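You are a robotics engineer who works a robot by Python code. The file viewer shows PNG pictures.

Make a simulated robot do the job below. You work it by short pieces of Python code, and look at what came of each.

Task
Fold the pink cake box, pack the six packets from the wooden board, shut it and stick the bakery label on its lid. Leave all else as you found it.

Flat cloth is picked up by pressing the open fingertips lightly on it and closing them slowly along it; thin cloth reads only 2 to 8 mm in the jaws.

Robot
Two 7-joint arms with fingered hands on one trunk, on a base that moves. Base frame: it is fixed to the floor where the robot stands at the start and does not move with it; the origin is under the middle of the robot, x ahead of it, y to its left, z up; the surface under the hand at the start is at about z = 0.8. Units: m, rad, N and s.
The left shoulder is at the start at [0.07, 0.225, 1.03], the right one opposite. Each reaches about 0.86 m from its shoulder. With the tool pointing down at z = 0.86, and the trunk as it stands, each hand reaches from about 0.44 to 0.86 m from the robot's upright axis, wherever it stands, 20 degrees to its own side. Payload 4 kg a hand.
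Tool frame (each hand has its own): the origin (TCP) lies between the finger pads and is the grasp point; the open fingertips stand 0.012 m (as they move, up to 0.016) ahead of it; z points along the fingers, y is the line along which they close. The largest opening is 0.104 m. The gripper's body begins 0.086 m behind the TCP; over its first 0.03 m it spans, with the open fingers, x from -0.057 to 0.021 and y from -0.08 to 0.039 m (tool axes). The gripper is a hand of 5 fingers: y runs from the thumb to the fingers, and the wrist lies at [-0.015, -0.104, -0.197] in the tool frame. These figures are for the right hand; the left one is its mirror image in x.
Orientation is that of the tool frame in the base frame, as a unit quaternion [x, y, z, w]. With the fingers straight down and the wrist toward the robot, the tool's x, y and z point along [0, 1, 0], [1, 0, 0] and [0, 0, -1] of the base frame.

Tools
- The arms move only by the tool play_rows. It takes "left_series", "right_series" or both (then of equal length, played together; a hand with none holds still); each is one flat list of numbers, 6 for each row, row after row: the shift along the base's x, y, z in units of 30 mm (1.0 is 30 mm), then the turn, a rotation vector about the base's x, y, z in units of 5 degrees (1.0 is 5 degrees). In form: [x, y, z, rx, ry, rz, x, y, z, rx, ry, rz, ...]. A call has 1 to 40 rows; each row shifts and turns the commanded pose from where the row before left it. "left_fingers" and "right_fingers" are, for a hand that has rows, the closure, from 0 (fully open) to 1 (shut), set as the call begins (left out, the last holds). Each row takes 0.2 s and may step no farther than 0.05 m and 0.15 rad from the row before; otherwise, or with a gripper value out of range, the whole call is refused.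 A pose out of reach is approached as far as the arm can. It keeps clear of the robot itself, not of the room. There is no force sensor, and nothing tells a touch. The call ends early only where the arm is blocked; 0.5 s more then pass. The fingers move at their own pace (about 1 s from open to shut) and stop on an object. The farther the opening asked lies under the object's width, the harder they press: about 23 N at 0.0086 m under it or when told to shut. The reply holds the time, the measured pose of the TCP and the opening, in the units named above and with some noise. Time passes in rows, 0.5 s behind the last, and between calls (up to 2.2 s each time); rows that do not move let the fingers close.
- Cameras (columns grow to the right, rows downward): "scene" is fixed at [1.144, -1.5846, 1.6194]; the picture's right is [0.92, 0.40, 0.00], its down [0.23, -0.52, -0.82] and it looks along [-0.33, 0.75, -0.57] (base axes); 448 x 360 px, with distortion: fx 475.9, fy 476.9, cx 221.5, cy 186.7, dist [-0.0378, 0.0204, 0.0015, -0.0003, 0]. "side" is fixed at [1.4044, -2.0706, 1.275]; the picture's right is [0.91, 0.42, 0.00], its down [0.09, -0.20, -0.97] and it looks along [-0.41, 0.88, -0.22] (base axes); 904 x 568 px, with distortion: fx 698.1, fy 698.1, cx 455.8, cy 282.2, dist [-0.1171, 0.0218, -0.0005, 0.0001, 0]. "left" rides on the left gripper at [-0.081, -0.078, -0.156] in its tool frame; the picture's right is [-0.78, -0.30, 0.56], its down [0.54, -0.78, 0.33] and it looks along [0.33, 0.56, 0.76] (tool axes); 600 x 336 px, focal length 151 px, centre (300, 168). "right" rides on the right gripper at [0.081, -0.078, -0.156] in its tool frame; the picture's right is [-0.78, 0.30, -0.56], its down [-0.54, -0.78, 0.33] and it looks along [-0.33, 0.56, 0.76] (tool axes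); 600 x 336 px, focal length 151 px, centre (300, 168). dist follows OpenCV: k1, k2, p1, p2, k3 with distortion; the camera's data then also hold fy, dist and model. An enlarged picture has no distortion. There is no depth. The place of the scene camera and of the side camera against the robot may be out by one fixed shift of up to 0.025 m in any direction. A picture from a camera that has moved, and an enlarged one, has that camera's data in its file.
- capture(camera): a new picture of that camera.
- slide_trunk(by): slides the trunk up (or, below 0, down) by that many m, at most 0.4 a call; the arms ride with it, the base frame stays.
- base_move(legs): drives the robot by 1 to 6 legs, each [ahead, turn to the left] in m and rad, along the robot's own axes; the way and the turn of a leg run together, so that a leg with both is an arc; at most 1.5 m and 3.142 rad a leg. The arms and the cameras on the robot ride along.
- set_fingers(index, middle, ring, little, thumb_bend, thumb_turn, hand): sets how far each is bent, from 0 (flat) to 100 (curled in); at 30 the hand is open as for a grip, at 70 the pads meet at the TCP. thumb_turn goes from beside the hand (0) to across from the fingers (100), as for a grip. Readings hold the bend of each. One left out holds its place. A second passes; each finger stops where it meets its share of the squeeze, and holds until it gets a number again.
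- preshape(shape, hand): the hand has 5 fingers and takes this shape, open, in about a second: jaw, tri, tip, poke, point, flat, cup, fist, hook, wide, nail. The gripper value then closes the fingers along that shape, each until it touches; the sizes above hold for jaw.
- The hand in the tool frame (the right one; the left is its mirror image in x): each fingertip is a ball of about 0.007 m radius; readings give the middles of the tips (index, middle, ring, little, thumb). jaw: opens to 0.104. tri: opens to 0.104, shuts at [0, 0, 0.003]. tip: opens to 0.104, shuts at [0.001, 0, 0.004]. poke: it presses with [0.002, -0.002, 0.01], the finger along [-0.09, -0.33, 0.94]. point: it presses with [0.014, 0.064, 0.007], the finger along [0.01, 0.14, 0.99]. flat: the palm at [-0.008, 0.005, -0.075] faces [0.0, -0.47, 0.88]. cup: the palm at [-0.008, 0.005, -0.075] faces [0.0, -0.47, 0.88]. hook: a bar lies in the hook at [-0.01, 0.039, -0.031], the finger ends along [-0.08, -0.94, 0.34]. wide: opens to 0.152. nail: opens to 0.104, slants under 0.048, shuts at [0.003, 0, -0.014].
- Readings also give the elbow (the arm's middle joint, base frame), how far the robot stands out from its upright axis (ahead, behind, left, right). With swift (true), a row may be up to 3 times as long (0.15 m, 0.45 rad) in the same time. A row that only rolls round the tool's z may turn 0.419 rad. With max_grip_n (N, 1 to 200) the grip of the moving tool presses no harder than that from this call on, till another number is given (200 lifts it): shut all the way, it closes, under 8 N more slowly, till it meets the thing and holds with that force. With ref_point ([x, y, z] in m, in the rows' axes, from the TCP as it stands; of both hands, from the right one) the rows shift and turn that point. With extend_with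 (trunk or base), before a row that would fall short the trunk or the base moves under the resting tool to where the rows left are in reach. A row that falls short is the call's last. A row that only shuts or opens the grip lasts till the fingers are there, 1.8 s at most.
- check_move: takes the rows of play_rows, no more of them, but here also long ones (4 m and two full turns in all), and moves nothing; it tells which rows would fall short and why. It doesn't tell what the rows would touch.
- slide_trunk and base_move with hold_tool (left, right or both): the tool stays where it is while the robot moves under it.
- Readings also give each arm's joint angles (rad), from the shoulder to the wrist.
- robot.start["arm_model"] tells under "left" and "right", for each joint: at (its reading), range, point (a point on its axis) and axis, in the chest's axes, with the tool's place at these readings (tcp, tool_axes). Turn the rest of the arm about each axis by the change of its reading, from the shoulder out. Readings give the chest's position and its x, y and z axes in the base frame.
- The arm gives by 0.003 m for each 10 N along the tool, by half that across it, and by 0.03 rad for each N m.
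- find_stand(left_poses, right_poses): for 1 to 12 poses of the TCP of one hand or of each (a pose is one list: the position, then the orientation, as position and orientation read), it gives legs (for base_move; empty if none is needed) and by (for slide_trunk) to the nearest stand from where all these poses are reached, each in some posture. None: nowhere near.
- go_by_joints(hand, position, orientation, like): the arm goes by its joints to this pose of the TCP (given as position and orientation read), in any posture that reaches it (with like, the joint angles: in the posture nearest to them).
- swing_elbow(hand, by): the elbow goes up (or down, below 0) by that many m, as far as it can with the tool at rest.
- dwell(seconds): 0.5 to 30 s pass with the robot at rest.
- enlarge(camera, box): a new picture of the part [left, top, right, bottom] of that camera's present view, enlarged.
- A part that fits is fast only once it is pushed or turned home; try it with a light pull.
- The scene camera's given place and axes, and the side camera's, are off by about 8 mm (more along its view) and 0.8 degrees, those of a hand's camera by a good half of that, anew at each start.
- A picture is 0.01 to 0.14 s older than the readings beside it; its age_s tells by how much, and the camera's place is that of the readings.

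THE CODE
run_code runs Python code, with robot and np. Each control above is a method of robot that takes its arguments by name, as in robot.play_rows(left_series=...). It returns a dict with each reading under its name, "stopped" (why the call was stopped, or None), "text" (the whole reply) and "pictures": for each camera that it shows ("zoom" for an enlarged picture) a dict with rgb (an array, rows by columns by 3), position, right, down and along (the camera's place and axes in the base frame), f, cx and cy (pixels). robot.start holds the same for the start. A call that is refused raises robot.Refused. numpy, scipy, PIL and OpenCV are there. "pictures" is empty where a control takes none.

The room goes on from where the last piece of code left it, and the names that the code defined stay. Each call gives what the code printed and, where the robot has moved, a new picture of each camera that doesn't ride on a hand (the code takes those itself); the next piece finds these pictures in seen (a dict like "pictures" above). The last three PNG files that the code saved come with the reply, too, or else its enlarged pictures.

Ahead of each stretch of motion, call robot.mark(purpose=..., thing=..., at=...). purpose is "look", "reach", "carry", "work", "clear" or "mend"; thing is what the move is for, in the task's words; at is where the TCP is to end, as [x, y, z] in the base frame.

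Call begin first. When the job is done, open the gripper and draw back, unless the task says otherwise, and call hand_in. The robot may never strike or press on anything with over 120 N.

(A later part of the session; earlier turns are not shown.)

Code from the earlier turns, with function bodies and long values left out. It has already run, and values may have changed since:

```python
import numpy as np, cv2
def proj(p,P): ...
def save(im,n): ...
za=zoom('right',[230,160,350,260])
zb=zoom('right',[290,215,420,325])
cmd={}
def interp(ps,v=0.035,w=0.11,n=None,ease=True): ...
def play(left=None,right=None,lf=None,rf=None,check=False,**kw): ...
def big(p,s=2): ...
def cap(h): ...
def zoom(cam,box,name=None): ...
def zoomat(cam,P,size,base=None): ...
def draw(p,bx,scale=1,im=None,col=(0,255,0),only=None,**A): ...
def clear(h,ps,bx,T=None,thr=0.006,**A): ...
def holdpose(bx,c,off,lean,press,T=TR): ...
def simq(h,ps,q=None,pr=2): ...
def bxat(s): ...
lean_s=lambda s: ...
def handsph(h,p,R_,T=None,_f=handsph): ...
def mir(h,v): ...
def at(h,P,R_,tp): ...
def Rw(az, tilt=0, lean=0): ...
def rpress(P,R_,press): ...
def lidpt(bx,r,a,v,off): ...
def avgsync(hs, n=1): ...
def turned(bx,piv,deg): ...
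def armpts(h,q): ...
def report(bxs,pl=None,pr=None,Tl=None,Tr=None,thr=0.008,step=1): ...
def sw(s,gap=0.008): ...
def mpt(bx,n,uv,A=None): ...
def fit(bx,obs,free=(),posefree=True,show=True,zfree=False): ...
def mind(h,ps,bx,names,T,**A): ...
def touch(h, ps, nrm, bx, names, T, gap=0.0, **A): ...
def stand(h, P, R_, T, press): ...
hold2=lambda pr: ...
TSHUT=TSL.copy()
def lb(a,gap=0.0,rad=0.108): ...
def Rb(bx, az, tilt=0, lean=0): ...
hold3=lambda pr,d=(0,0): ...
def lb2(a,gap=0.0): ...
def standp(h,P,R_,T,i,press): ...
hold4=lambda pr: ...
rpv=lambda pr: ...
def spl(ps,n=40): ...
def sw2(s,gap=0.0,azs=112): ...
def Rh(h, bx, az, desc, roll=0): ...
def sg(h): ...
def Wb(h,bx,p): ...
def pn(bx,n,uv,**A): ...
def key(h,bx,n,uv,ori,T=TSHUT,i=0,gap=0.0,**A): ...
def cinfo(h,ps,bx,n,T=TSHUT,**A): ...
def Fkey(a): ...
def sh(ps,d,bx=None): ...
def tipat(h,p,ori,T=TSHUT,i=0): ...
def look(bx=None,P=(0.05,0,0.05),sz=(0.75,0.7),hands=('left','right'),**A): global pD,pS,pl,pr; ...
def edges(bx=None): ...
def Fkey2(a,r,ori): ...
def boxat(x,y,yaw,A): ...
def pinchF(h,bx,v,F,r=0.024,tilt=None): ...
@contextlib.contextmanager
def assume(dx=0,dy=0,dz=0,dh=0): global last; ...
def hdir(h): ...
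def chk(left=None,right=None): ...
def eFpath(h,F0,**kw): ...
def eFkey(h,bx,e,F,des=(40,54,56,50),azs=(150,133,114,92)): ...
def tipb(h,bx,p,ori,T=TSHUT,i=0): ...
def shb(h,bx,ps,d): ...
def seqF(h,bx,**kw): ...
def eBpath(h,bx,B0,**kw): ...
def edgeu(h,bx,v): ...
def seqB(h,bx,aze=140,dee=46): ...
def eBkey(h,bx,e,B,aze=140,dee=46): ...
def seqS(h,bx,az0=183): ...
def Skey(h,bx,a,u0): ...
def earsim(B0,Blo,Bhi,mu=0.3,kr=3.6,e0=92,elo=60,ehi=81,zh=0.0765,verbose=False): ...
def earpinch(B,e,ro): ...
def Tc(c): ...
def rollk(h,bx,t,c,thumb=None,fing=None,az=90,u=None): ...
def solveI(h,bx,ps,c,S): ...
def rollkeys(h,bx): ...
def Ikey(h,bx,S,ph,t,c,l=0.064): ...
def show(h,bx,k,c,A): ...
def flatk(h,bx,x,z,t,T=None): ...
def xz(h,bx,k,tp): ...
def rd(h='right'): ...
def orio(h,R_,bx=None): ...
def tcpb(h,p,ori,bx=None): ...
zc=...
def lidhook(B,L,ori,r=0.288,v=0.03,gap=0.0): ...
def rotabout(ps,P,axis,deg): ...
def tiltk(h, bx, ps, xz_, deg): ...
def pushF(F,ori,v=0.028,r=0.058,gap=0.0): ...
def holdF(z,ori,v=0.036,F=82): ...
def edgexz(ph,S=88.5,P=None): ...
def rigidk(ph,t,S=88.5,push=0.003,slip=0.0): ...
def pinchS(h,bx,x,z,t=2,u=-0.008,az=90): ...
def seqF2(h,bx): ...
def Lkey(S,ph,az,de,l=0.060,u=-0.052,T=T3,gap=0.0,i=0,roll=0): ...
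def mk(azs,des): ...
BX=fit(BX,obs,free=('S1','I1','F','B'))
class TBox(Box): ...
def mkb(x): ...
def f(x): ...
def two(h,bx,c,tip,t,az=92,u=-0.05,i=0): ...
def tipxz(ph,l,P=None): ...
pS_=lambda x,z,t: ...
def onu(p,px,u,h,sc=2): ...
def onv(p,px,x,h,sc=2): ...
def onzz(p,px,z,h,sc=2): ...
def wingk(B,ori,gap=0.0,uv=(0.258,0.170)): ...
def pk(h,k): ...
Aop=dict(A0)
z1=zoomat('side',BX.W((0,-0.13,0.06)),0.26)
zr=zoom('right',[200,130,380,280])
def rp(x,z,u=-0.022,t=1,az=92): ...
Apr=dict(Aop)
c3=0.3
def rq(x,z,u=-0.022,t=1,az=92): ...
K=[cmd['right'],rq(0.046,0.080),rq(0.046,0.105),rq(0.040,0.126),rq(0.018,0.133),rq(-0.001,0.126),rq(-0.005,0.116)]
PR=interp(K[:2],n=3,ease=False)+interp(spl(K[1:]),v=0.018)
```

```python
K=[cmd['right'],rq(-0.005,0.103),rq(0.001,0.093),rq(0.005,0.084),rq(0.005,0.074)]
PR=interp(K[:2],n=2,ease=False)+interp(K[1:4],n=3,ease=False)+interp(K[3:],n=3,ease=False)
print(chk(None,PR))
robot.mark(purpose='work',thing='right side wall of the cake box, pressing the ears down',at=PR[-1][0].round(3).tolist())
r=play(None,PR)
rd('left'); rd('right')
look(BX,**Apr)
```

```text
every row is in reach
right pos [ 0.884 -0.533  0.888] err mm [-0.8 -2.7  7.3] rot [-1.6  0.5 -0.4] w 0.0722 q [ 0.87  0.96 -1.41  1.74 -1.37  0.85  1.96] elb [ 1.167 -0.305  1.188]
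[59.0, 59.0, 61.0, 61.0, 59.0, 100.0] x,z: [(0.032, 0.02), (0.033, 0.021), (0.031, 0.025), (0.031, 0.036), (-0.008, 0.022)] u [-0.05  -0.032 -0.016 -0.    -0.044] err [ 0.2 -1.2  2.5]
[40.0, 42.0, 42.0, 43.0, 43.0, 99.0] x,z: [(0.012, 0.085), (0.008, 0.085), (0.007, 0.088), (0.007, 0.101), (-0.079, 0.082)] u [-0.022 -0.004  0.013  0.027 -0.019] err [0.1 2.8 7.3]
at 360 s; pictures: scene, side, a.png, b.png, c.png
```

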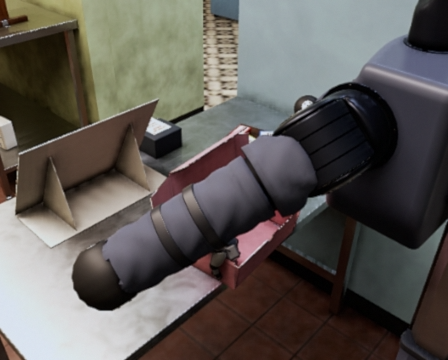

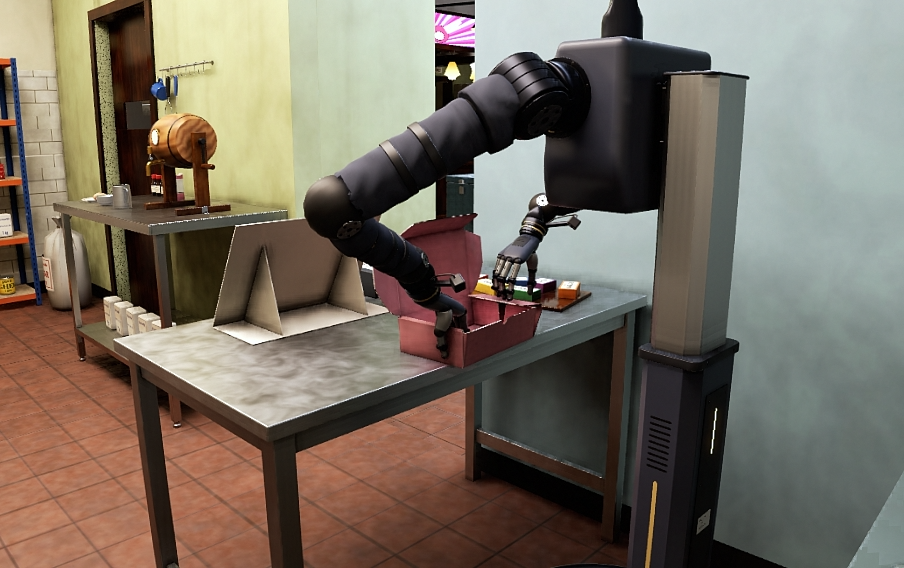

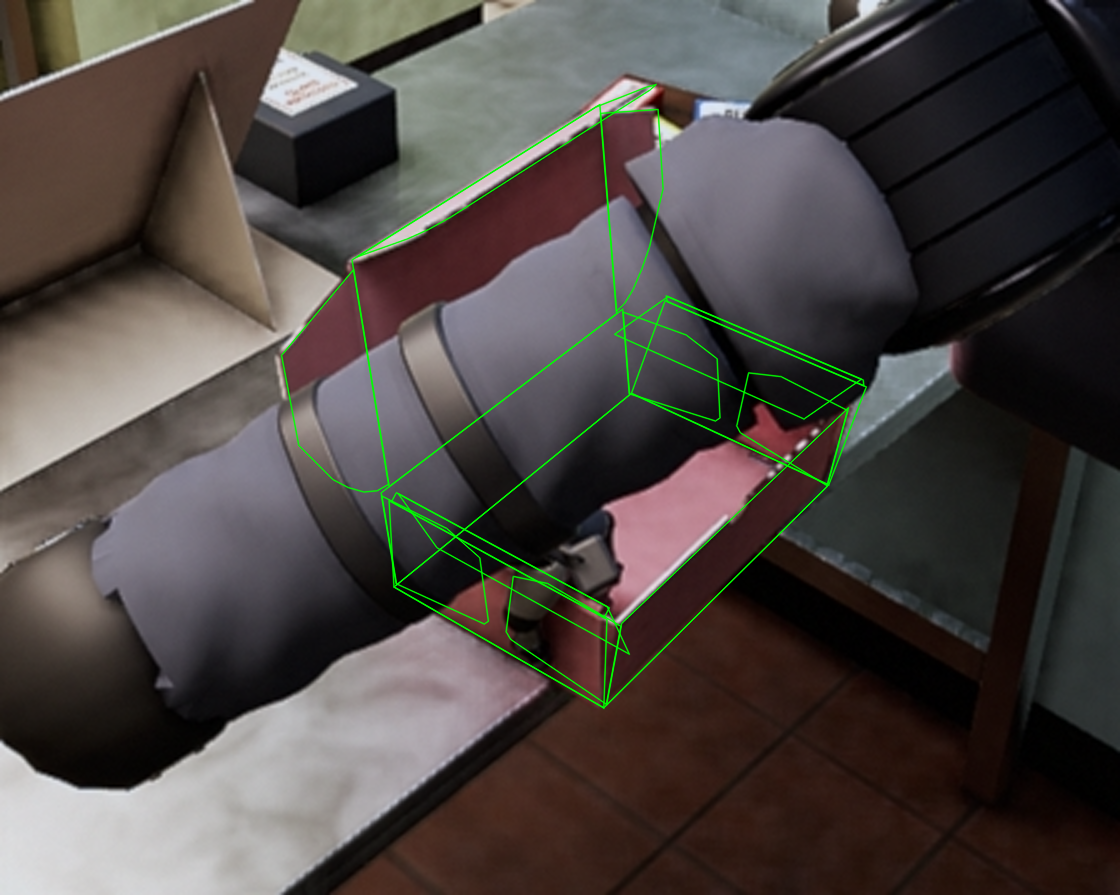

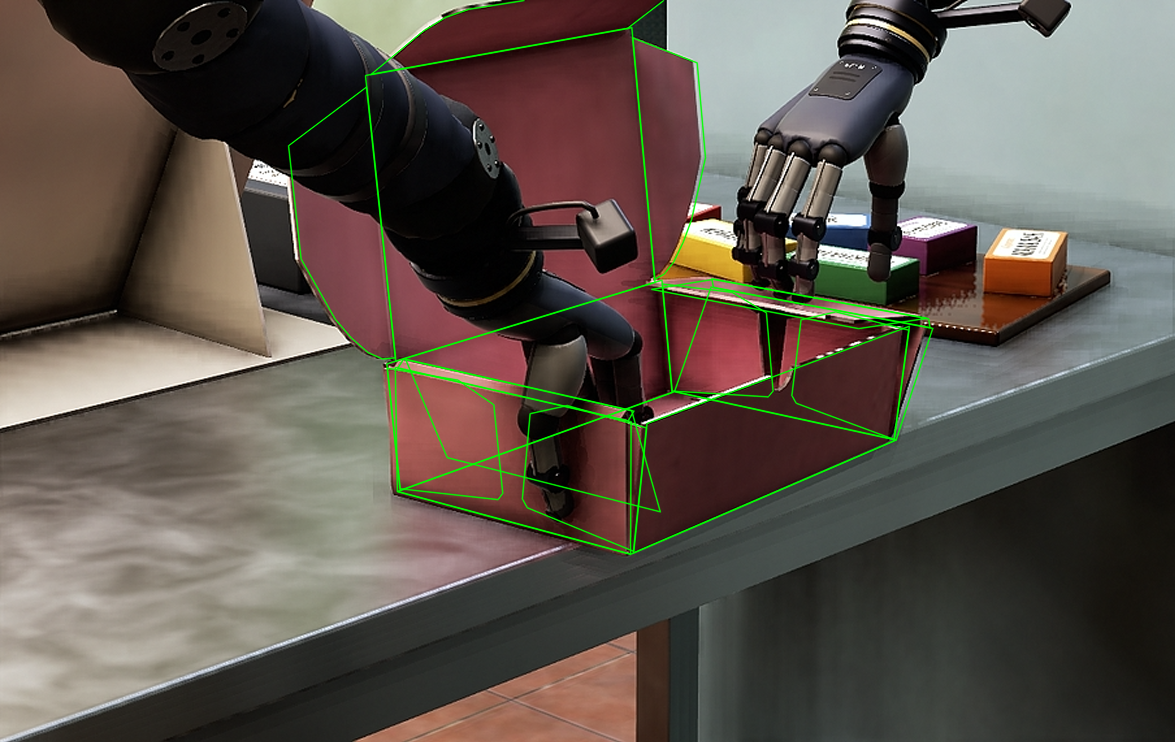

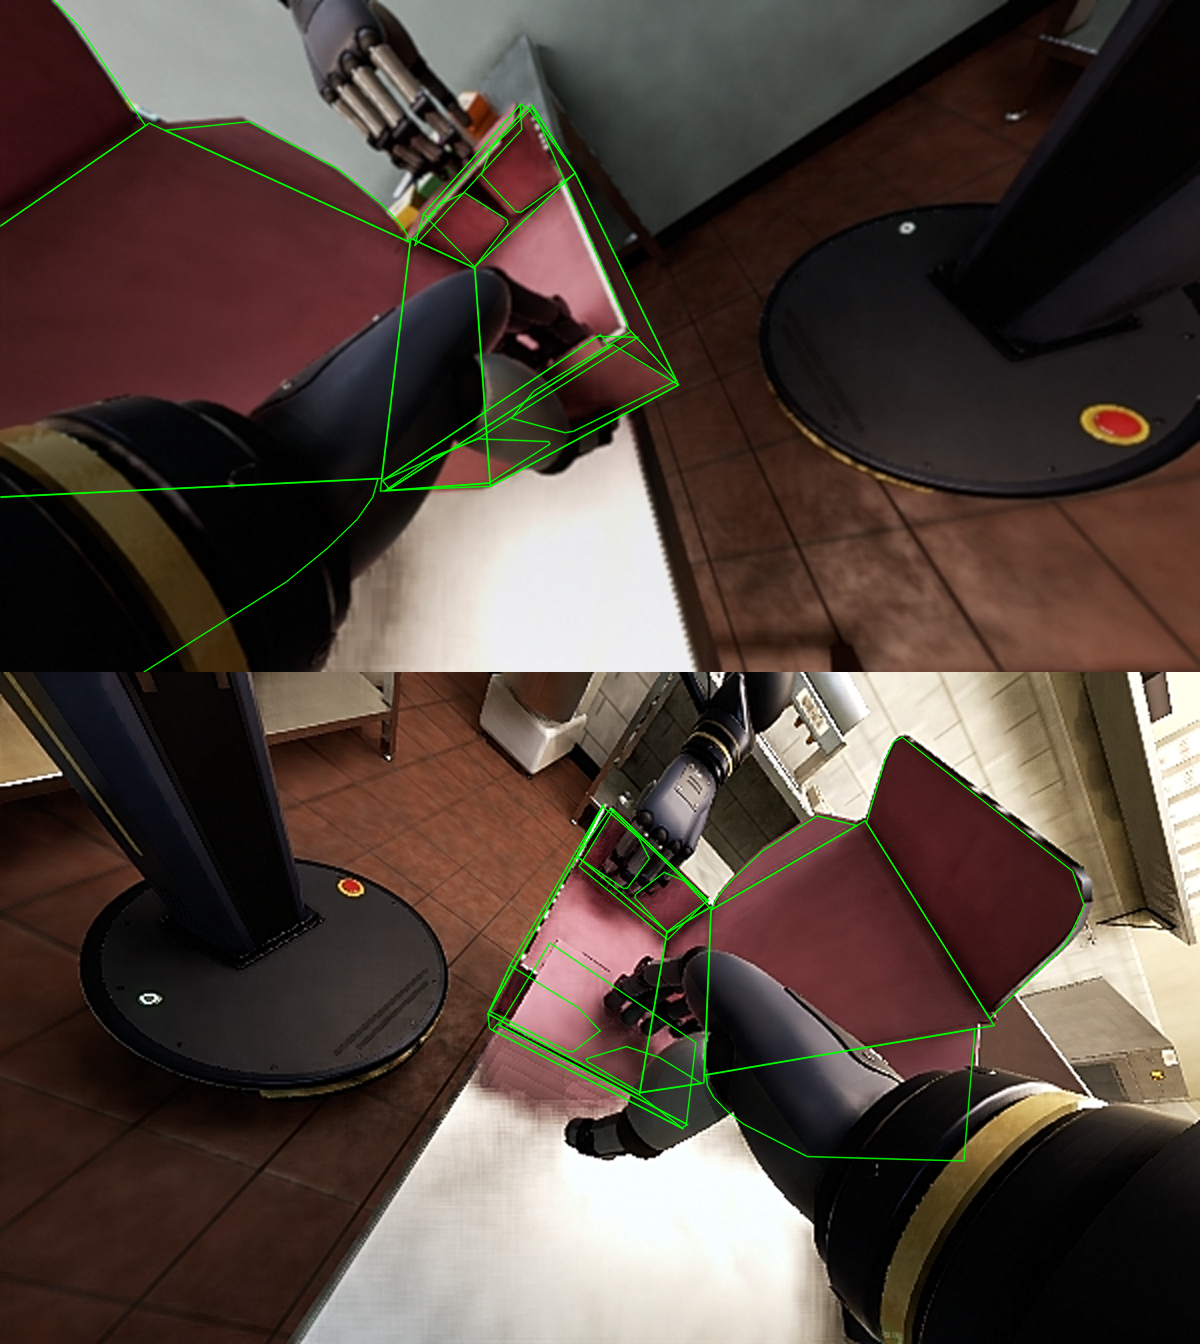

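```python
def corners(**A):
    global za,zb,zc
    za=zoomat('side',BX.W((-0.085,0.13,0.045)),0.2); zb=zoomat('side',BX.W((0,-0.13,0.05)),0.24); zc=zoomat('side',BX.W((0.095,0.13,0.10)),0.3)
    save(draw(za,BX,1.2,only=['F','S1','P1'],**A),'a'); save(draw(zb,BX,1.2,only=['F','B','S2','eF2','eB2'],**A),'b'); save(draw(zc,BX,1.2,only=['B','L','W1','S1'],**A),'c')
corners(**Apr)
```

```text
at 360 s; pictures: a.png, b.png, c.png
```

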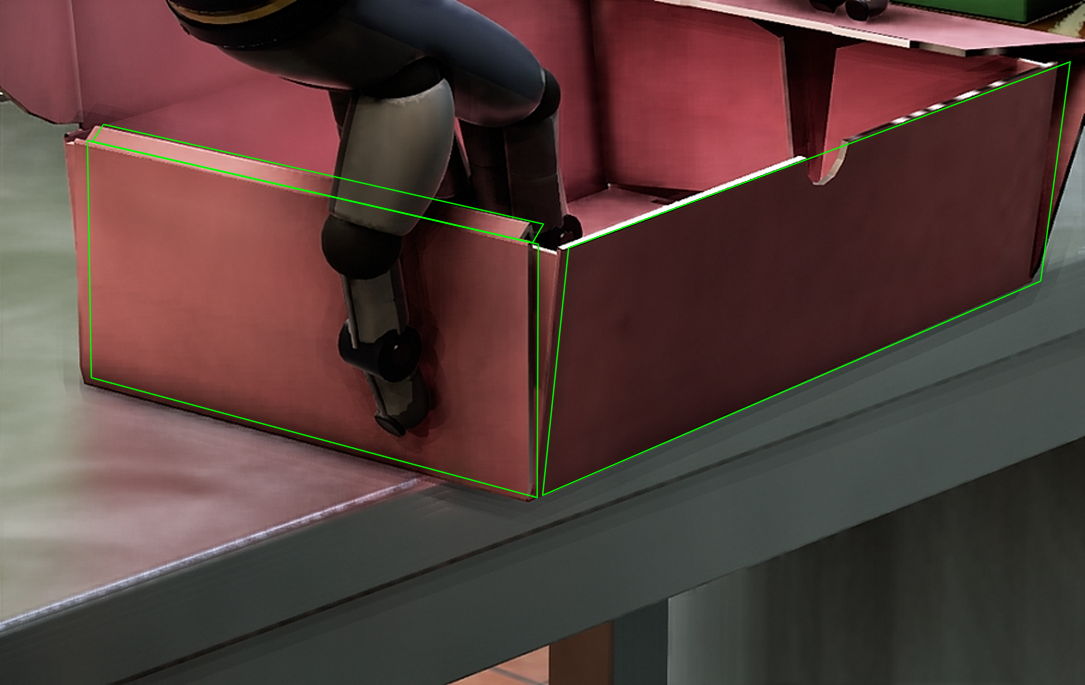

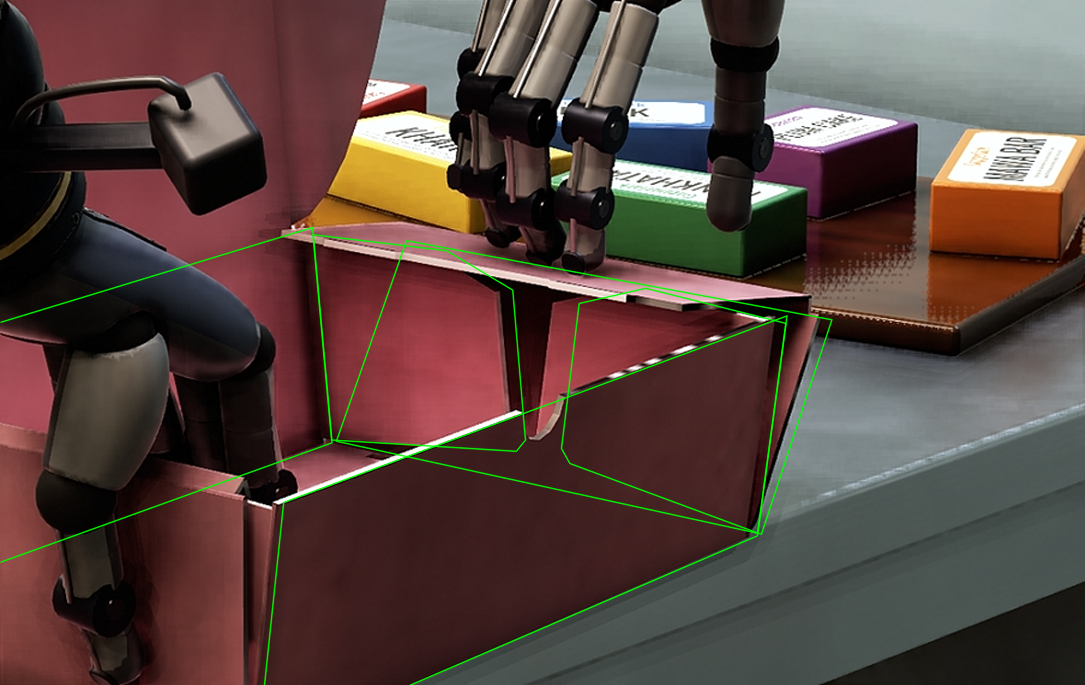

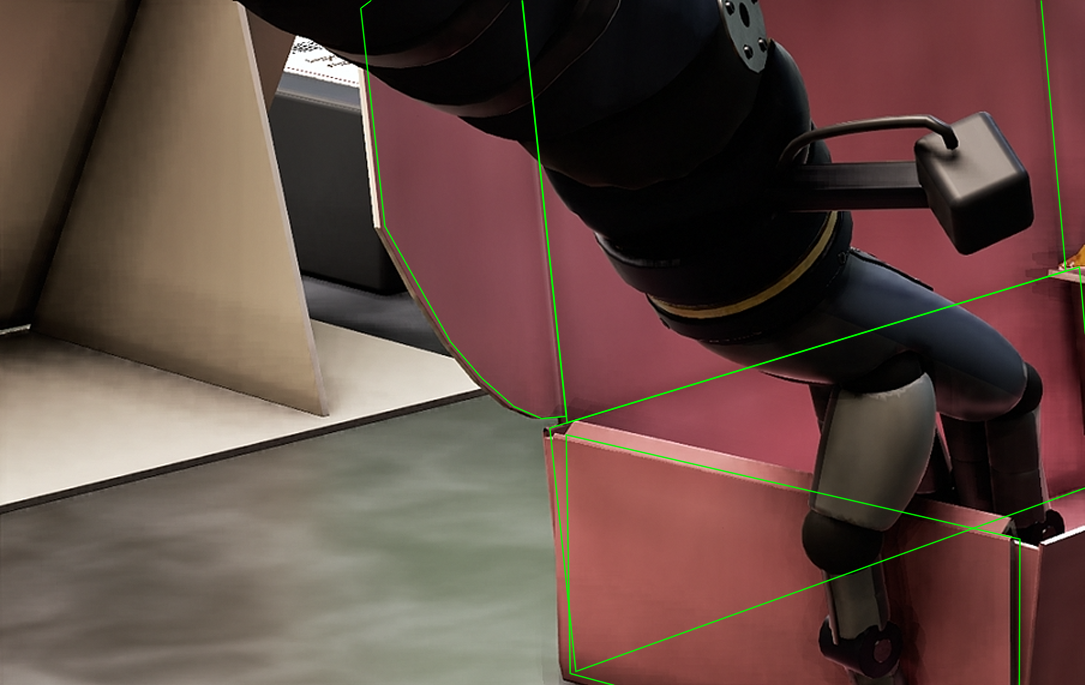

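```python
BX0=BX
cL=0.55
def lq(c,x,z,t=1): return two('left',BX,c,(x,z),t,az=91,u=-0.049)
KL=[cmd['left'],lq(cL,0.048,0.028),lq(cL,0.053,0.038),lq(cL,0.055,0.047)]
PLr=interp(KL,n=6)
for k in PLr: print(xz('left',BX,k,Tc(cL)[0]),xz('left',BX,k,Tc(cL)[4]),end=' | ')
PRr=interp([cmd['right'],rq(0.002,0.069)],n=2)
print(chk(PLr,PRr))
robot.mark(purpose='work',thing='front and back walls of the cake box, by pressing the ears down',at=PRr[-1][0].round(3).tolist())
r=play(PLr,PRr,lf=cL)
rd('left'); rd('right')
corners(**Apr)
```

```text
(0.042, 0.018) (-0.019, 0.018) | (0.046, 0.024) (-0.016, 0.024) | (0.049, 0.03) (-0.012, 0.03) | (0.052, 0.037) (-0.009, 0.037) | (0.054, 0.044) (-0.007, 0.043) | (0.055, 0.047) (-0.006, 0.047) | every row is in reach
left pos [ 0.843 -0.81   0.855] err mm [-0.6 -2.1  0.1] rot [-0.3 -0.2  0.2] w 0.0433 q [ 0.77  0.9  -1.53  1.96 -2.01  0.62  2.72] elb [ 0.826 -1.198  1.166]
right pos [ 0.885 -0.531  0.886] err mm [-0.7 -3.8 10.3] rot [-1.9  0.7 -0.3] w 0.0693 q [ 0.86  0.96 -1.4   1.73 -1.35  0.85  1.93] elb [ 1.168 -0.306  1.193]
[54.0, 53.0, 55.0, 54.0, 53.0, 100.0] x,z: [(0.05, 0.05), (0.051, 0.049), (0.049, 0.052), (0.052, 0.066), (-0.007, 0.049)] u [-0.048 -0.031 -0.016  0.    -0.045] err [0.1 2.2 0.1]
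[44.0, 43.0, 42.0, 43.0, 43.0, 99.0] x,z: [(0.004, 0.082), (0.004, 0.083), (0.005, 0.087), (0.005, 0.099), (-0.081, 0.08)] u [-0.02  -0.005  0.012  0.026 -0.02 ] err [-0.2  3.8 10.3]
at 362 s; pictures: scene, side, a.png, b.png, c.png
```

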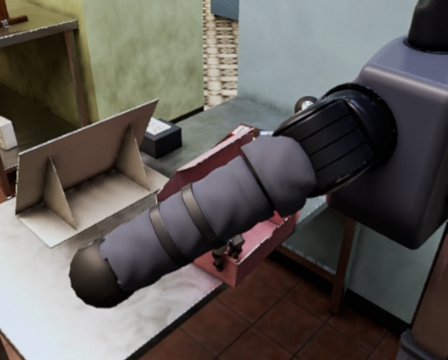

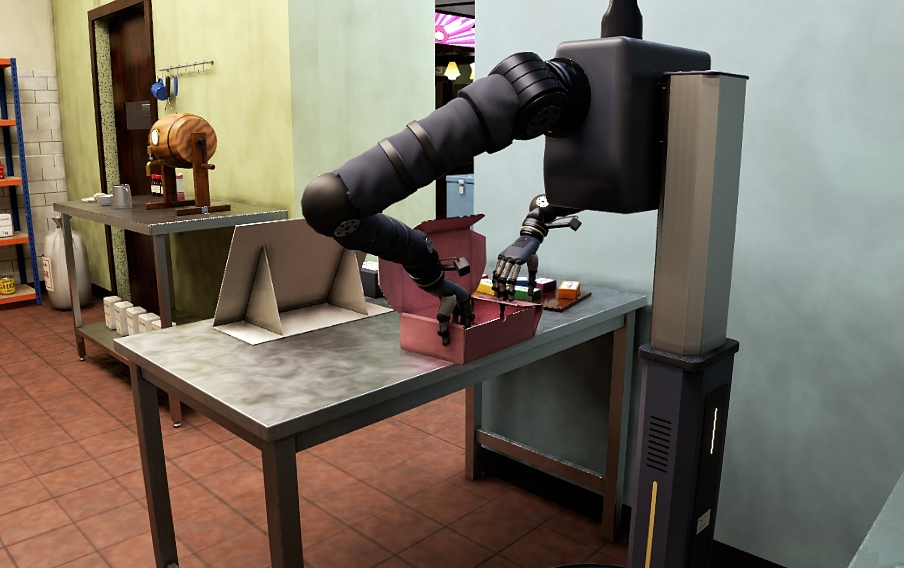

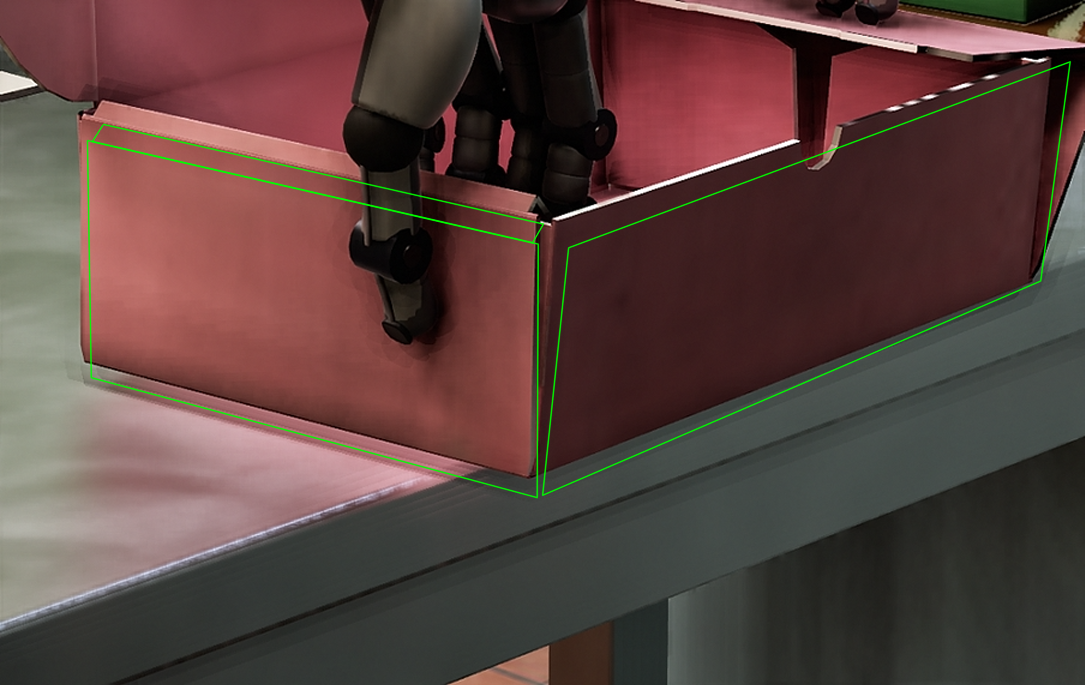

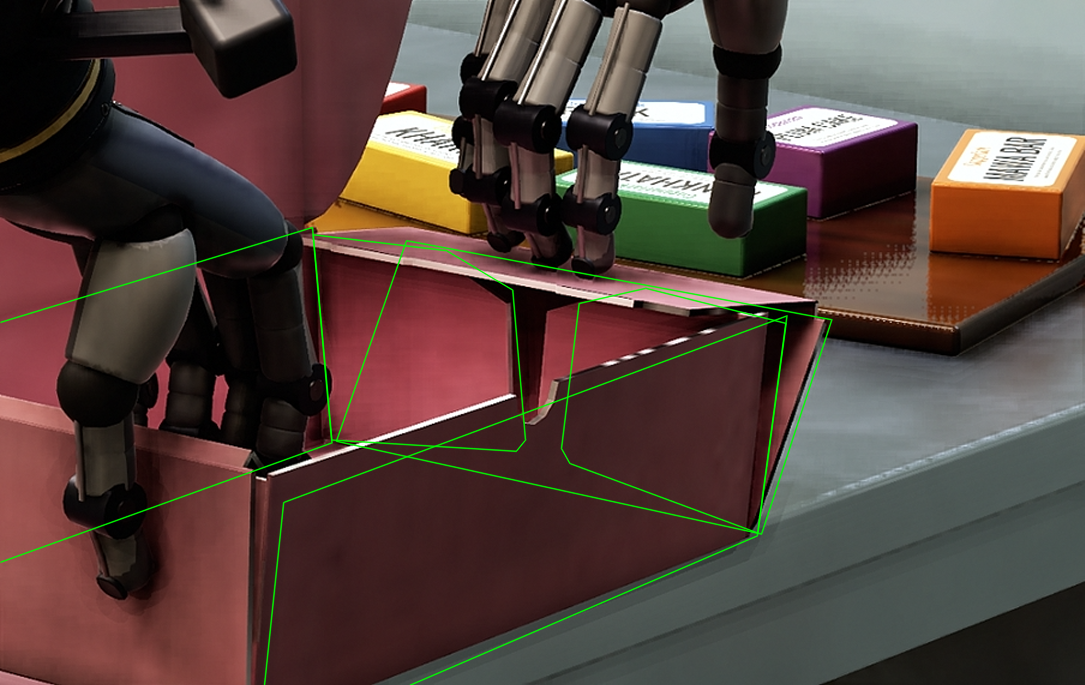

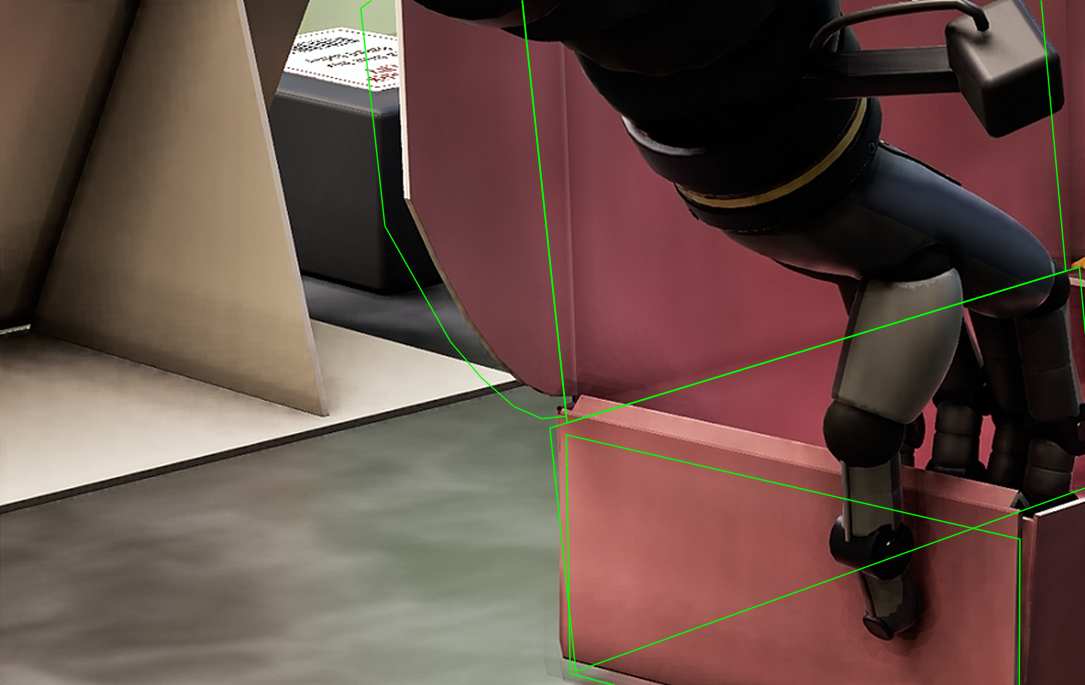

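```python
c1=0.62
KL=[cmd['left'],lq(c1,0.047,0.035),lq(c1,0.044,0.024)]
P1_=interp(KL,n=4)
kp=pinchS('left',BX,0.002,0.021,1,u=-0.044,az=91)
P2_=interp([KL[-1],kp],n=4,ease=False)+[kp]*2
print(chk(P1_+P2_,None))
robot.mark(purpose='work',thing='left inner wall of the cake box',at=kp[0].round(3).tolist())
r=play(P1_,None,lf=c1); rd('left')
r=play(P2_,None,lf=1.0)
rd('left'); rd('right')
Apr.update(F=87,B=87,P1=80,I1=100)
corners(**Apr)
```

```text
every row is in reach
left pos [ 0.841 -0.814  0.832] err mm [-0.1  0.7  0.7] rot [-0.1 -0.2  0.1] w 0.0401 q [ 0.76  0.9  -1.56  1.9  -1.98  0.56  2.67] elb [ 0.825 -1.194  1.156]
[55.0, 55.0, 58.0, 58.0, 55.0, 100.0] x,z: [(0.045, 0.028), (0.044, 0.027), (0.04, 0.03), (0.043, 0.043), (-0.009, 0.027)] u [-0.048 -0.031 -0.016  0.001 -0.044] err [ 0.3 -0.6  0.7]
left pos [ 0.836 -0.831  0.826] err mm [-2.2 -1.5  3.5] rot [-0.2 -0.3  0.2] w 0.0153 q [ 0.75  0.93 -1.57  1.89 -1.92  0.53  2.59] elb [ 0.831 -1.206  1.163]
[70.0, 68.0, 66.0, 67.0, 66.0, 100.0] x,z: [(0.011, 0.022), (0.011, 0.023), (0.013, 0.026), (0.012, 0.037), (-0.005, 0.024)] u [-0.047 -0.031 -0.015  0.    -0.043] err [1.8 2.  3.5]
[42.0, 41.0, 42.0, 43.0, 43.0, 99.0] x,z: [(0.005, 0.083), (0.005, 0.083), (0.004, 0.087), (0.005, 0.1), (-0.081, 0.08)] u [-0.022 -0.004  0.013  0.026 -0.019] err [ 0.2  3.6 10.4]
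at 365 s; pictures: scene, side, a.png, b.png, c.png
```

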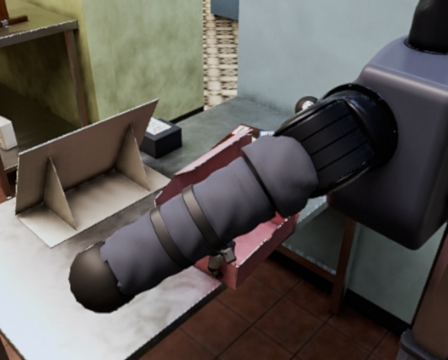

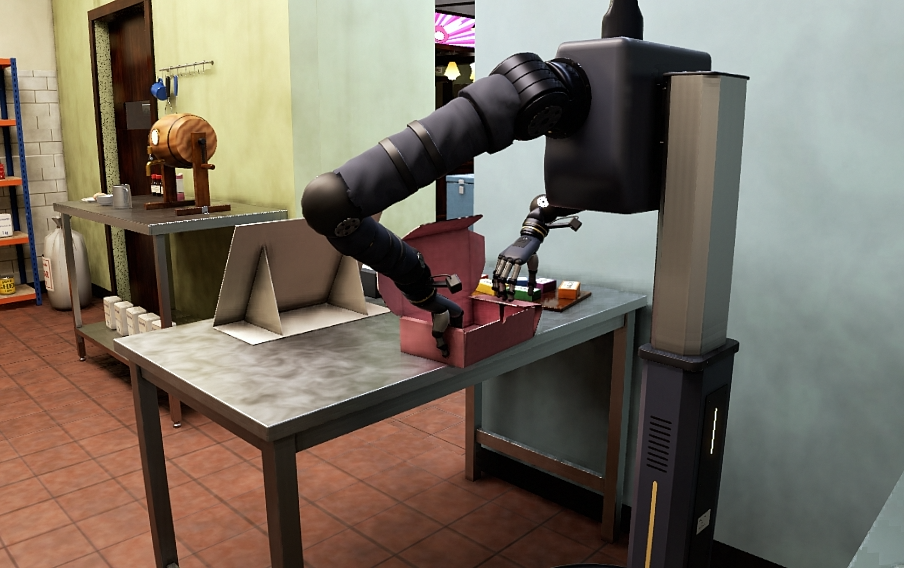

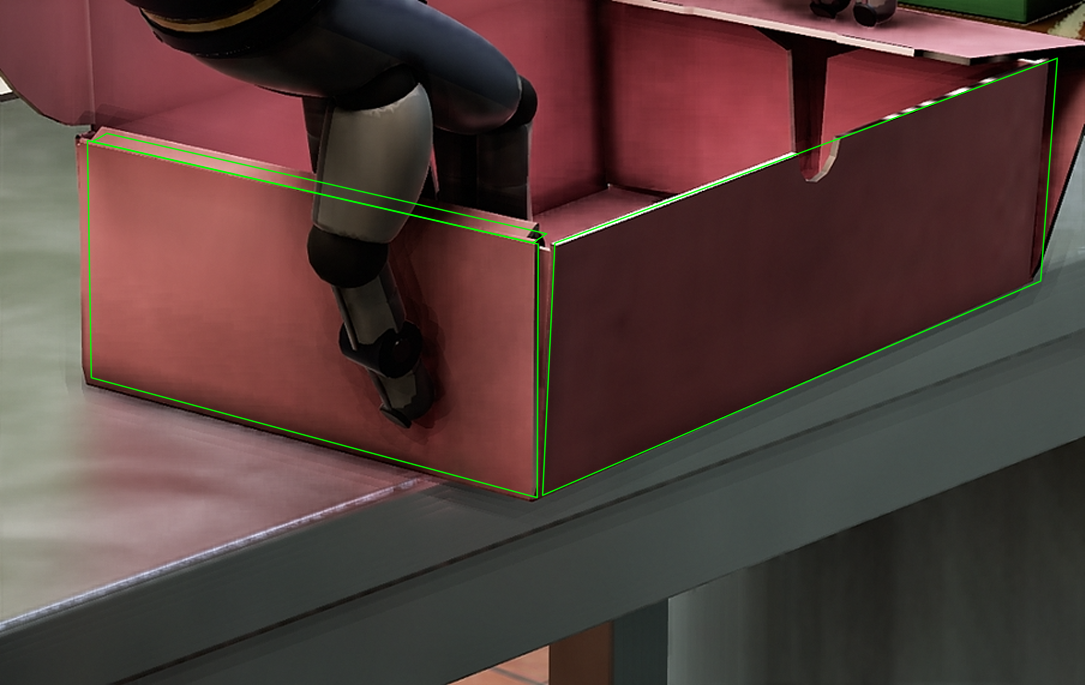

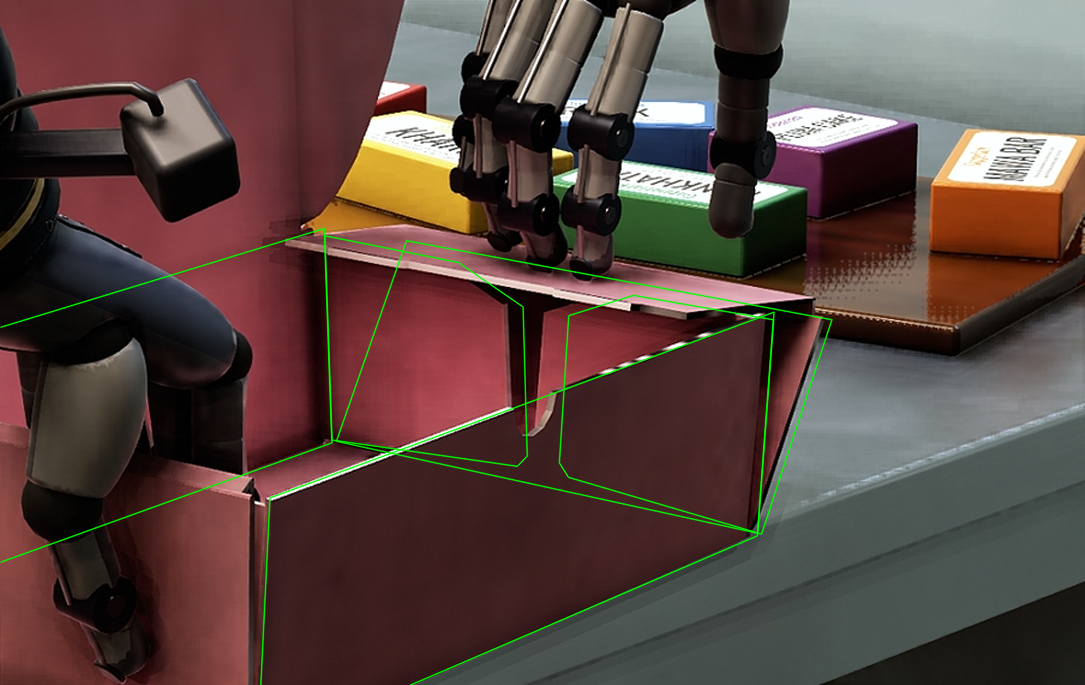

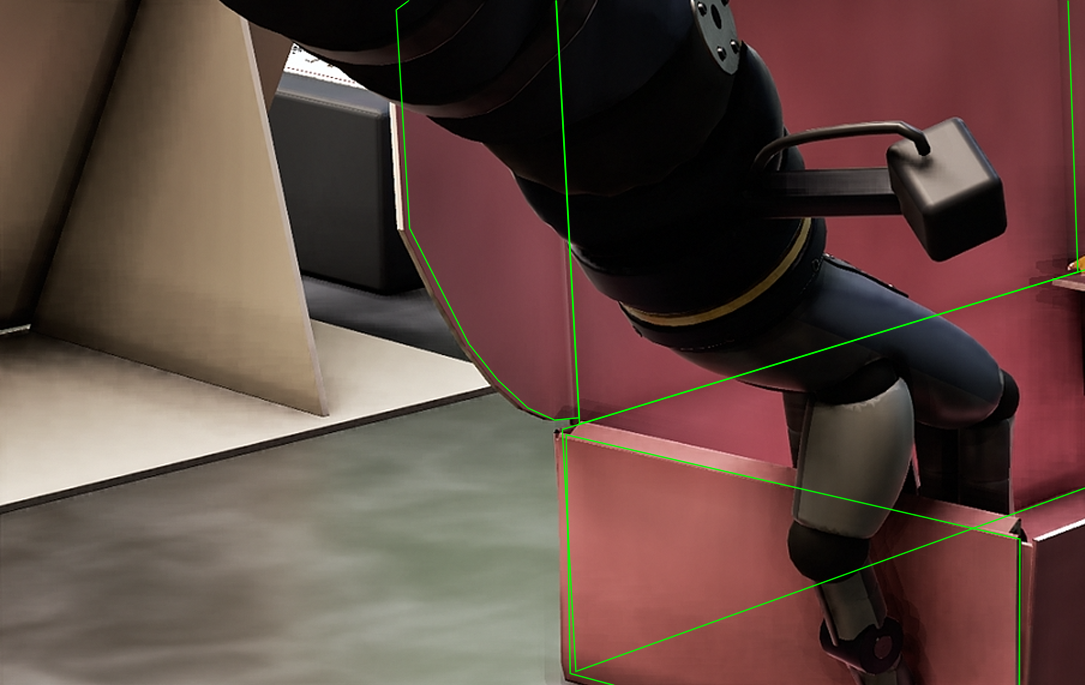

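```python
za=zoomat('side',BX.W((-0.075,0.13,0.065)),0.07)
save(za['rgb'],'a')
zr=zoomat('right',BX.W((0,0.125,0.03)),0.26); save(big(zr['rgb'],1.8),'b')
zl=zoomat('left',BX.W((-0.07,0.125,0.04)),0.16); save(big(zl['rgb'],1.8),'c')
```

```text
Traceback (most recent call last):
  File "code190", line 3, in <module>
    zr=zoomat('right',BX.W((0,0.125,0.03)),0.26); save(big(zr['rgb'],1.8),'b')
                                                       ~~~^^^^^^^^^^^^^^^
  File "code17", line 8, in big
    def big(p,s=2): return cv2.resize(p['rgb'],None,fx=s,fy=s,interpolation=cv2.INTER_CUBIC)
                                      ~^^^^^^^
IndexError: only integers, slices (`:`), ellipsis (`...`), numpy.newaxis (`None`) and integer or boolean arrays are valid indices
at 365 s; pictures: a.png
```

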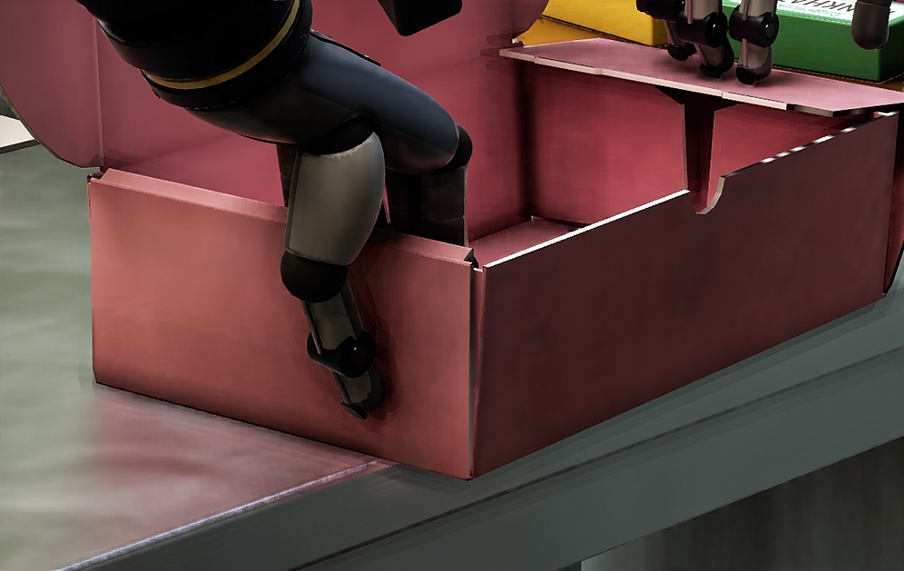

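```python
def crop(p,P,half=45,s=8,**A):
    c=proj(p,np.array(P)[None])[0] if np.ndim(P)==1 else proj(p,P)[0]
    x,y=int(c[0]),int(c[1]); im=p['rgb'][max(0,y-half):y+half,max(0,x-half):x+half]
    return cv2.resize(im,None,fx=s,fy=s,interpolation=cv2.INTER_CUBIC)
a1=crop(za,BX.W((-0.083,0.13,0.072)),35,8); a2=crop(za,BX.W((0.083,0.13,0.072)),35,8)
save(np.hstack([a2,a1]),'a')
zr=zoomat('right',BX.W((0,0.125,0.03)),0.26); save(big(zr,1.8),'b')
zl=zoomat('left',BX.W((-0.07,0.125,0.04)),0.16); save(big(zl,1.8),'c')
```

```text
at 365 s; pictures: a.png, b.png, c.png
```

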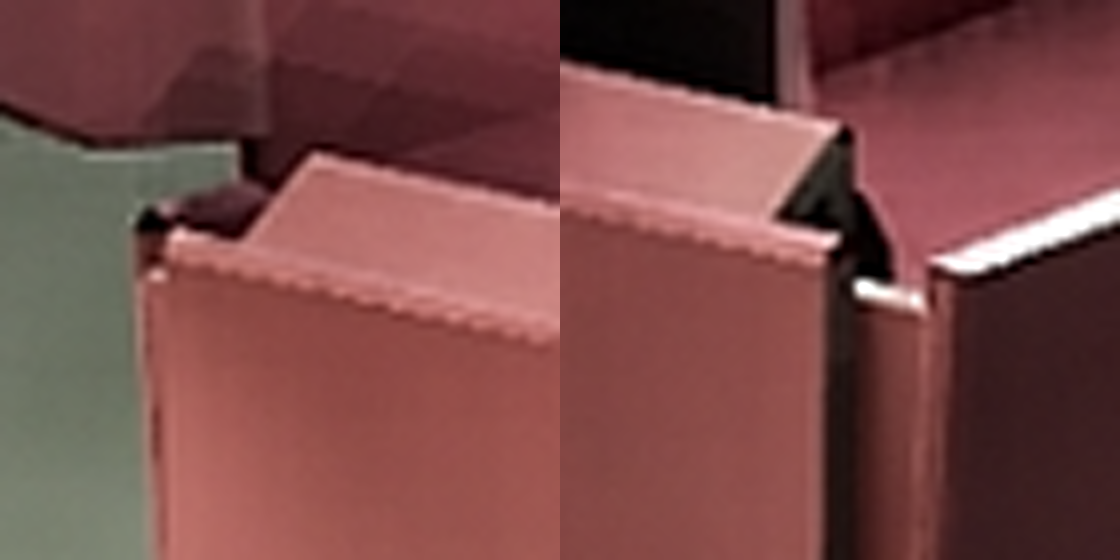

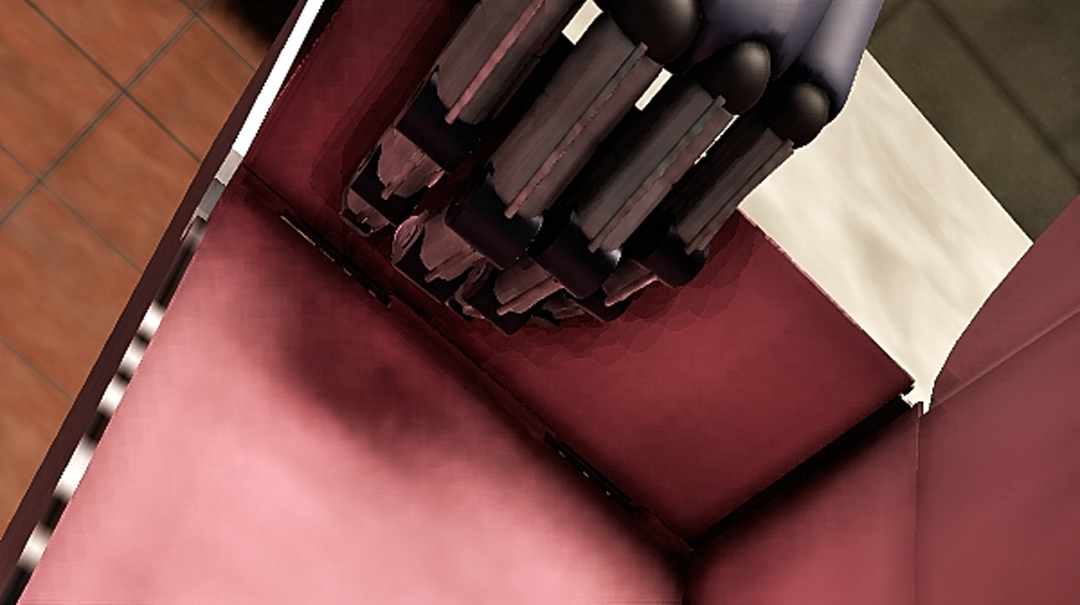

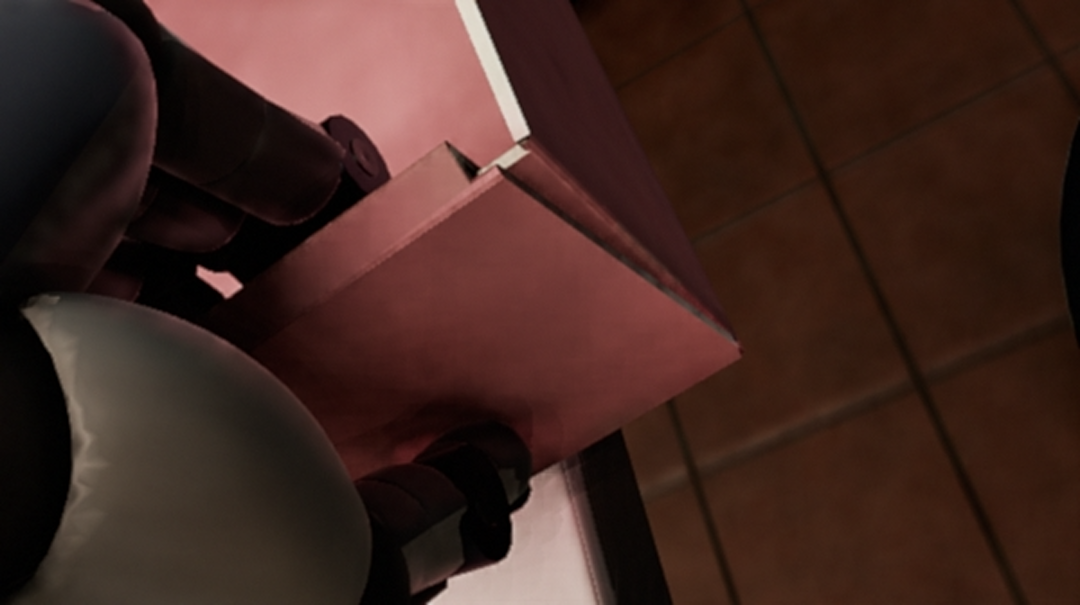

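```python
for d in (8,-8):
    k=tiltk('left',BX,cmd['left'],(-0.001,0.021),d); print(d,pk('left',k),xz('left',BX,k,TSHUT[0]),xz('left',BX,k,np.array([-0.015,-0.104,-0.197])))
A1=dict(Apr); BX.A.update(F=87,B=87,P1=68,I1=112,S1=90)
for d in (10,-10):
    k=tiltk('left',BX,cmd['left'],(-0.001,0.021),d); k=(k[0]+[0,0,-0.004],k[1]); print(d,clear('left',k,BX,None,0.015,**A1))
```

```text
8 ([-0.044, 0.131, 0.021], [91.0, 53.0, 0.0]) (0.006, 0.017) (-0.132, 0.2)
-8 ([-0.044, 0.131, 0.021], [91.0, 69.0, -0.0]) (0.004, 0.016) (-0.077, 0.229)
10 {'base:thtip': 9, 'base:f1tip': 10, 'base:f2tip': 13, 'base:f0tip': 9, 'eF1:f3tip': 3, 'eF1:thtip': -2, 'eF1:f1tip': 3, 'eF1:th': 5, 'eF1:f2tip': 4, 'eF1:f0': 4, 'eF1:f3': 8, 'eF1:f0tip': 2, 'eB1:f3tip': 5, 'eB1:f3': 8, 'S1:f3tip': 4, 'S1:thtip': -5, 'S1:f1tip': 5, 'S1:th': 3, 'S1:f2tip': 7, 'S1:f0': 7, 'S1:f3': 7, 'S1:f0tip': 5, 'P1:th': 15, 'P1:f0': 4, 'P1:f2': 13, 'P1:f3': 0, 'I1:f3tip': -2, 'I1:thtip': 2, 'I1:f1tip': -1, 'I1:th': 9, 'I1:f2tip': 0, 'I1:f0': 0, 'I1:f2': 12, 'I1:f3': 0, 'I1:f0tip': -2, 'I1:f1': 13, 'table:thtip': 11}
-10 {'base:thtip': 10, 'base:f1tip': 5, 'base:f2tip': 7, 'base:f0tip': 4, 'eF1:f3tip': 7, 'eF1:thtip': -3, 'eF1:f1tip': 2, 'eF1:th': -2, 'eF1:f2tip': 5, 'eF1:f0': 11, 'eF1:f0tip': 1, 'eB1:f3tip': 9, 'S1:f3tip': 8, 'S1:thtip': -5, 'S1:f1tip': 4, 'S1:th': -5, 'S1:f2tip': 7, 'S1:f0': 13, 'S1:f0tip': 4, 'P1:th': -5, 'I1:f3tip': 2, 'I1:thtip': 1, 'I1:f1tip': -2, 'I1:th': 1, 'I1:f2tip': 1, 'I1:f0': 7, 'I1:f3': 12, 'I1:f0tip': -3, 'table:f0tip': 7}
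at 365 s; pictures: none, as the robot has not moved
```

```python
k0=cmd['left']
k1=tiltk('left',BX,k0,(-0.001,0.021),-8); k1=(k1[0]+[0,0,-0.010],k1[1])
P3_=interp([k0,k1],n=5)
print(chk(P3_,None))
robot.mark(purpose='work',thing='left inner wall of the cake box, pressing its tabs home',at=k1[0].round(3).tolist())
r=play(P3_,None)
rd('left'); rd('right')
def leftcheck():
    global za
    za=zoomat('side',BX.W((-0.075,0.13,0.065)),0.07)
    a1=crop(za,BX.W((-0.083,0.13,0.072)),35,8); a2=crop(za,BX.W((0.083,0.13,0.072)),35,8)
    save(np.vstack([cv2.resize(za['rgb'],(1120,707)),np.hstack([a2,a1])]),'a')
    zr=zoomat('right',BX.W((0,0.125,0.03)),0.26); save(big(zr,1.8),'b')
    zl=zoomat('left',BX.W((-0.07,0.125,0.04)),0.16); save(big(zl,1.8),'c')
leftcheck()
print(r['text'][:300])
```

```text
every row is in reach
left pos [ 0.838 -0.829  0.822] err mm [-0.3  0.9 10.3] rot [ 0.3 -0.   0.4] w 0.015 q [ 0.75  0.87 -1.55  1.9  -2.11  0.7   2.79] elb [ 0.826 -1.188  1.154]
[71.0, 70.0, 68.0, 67.0, 66.0, 100.0] x,z: [(0.012, 0.02), (0.014, 0.019), (0.013, 0.021), (0.017, 0.032), (-0.005, 0.022)] u [-0.049 -0.032 -0.016 -0.001 -0.043] err [ 0.5 -0.8 10.3]
[42.0, 42.0, 42.0, 43.0, 43.0, 99.0] x,z: [(0.005, 0.083), (0.006, 0.082), (0.005, 0.086), (0.005, 0.099), (-0.081, 0.079)] u [-0.022 -0.004  0.012  0.026 -0.02 ] err [-0.1  4.1 10. ]
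t: 366.2
left_position: [0.838, -0.8288, 0.8224]
left_orientation: [0.108, 0.992, -0.058, -0.008]
left_gripper_width: 0.015
left_shape: jaw
left_bend: [71.0, 70.0, 68.0, 67.0, 66.0, 100.0]
left_fingertips: [[-0.0058, 0.009, 0.0003], [0.0107, 0.0112, 0.0005], [0.027, 0.0113, -0.0009], [0.0422, 0.0135
at 366 s; pictures: scene, side, a.png, b.png, c.png
```

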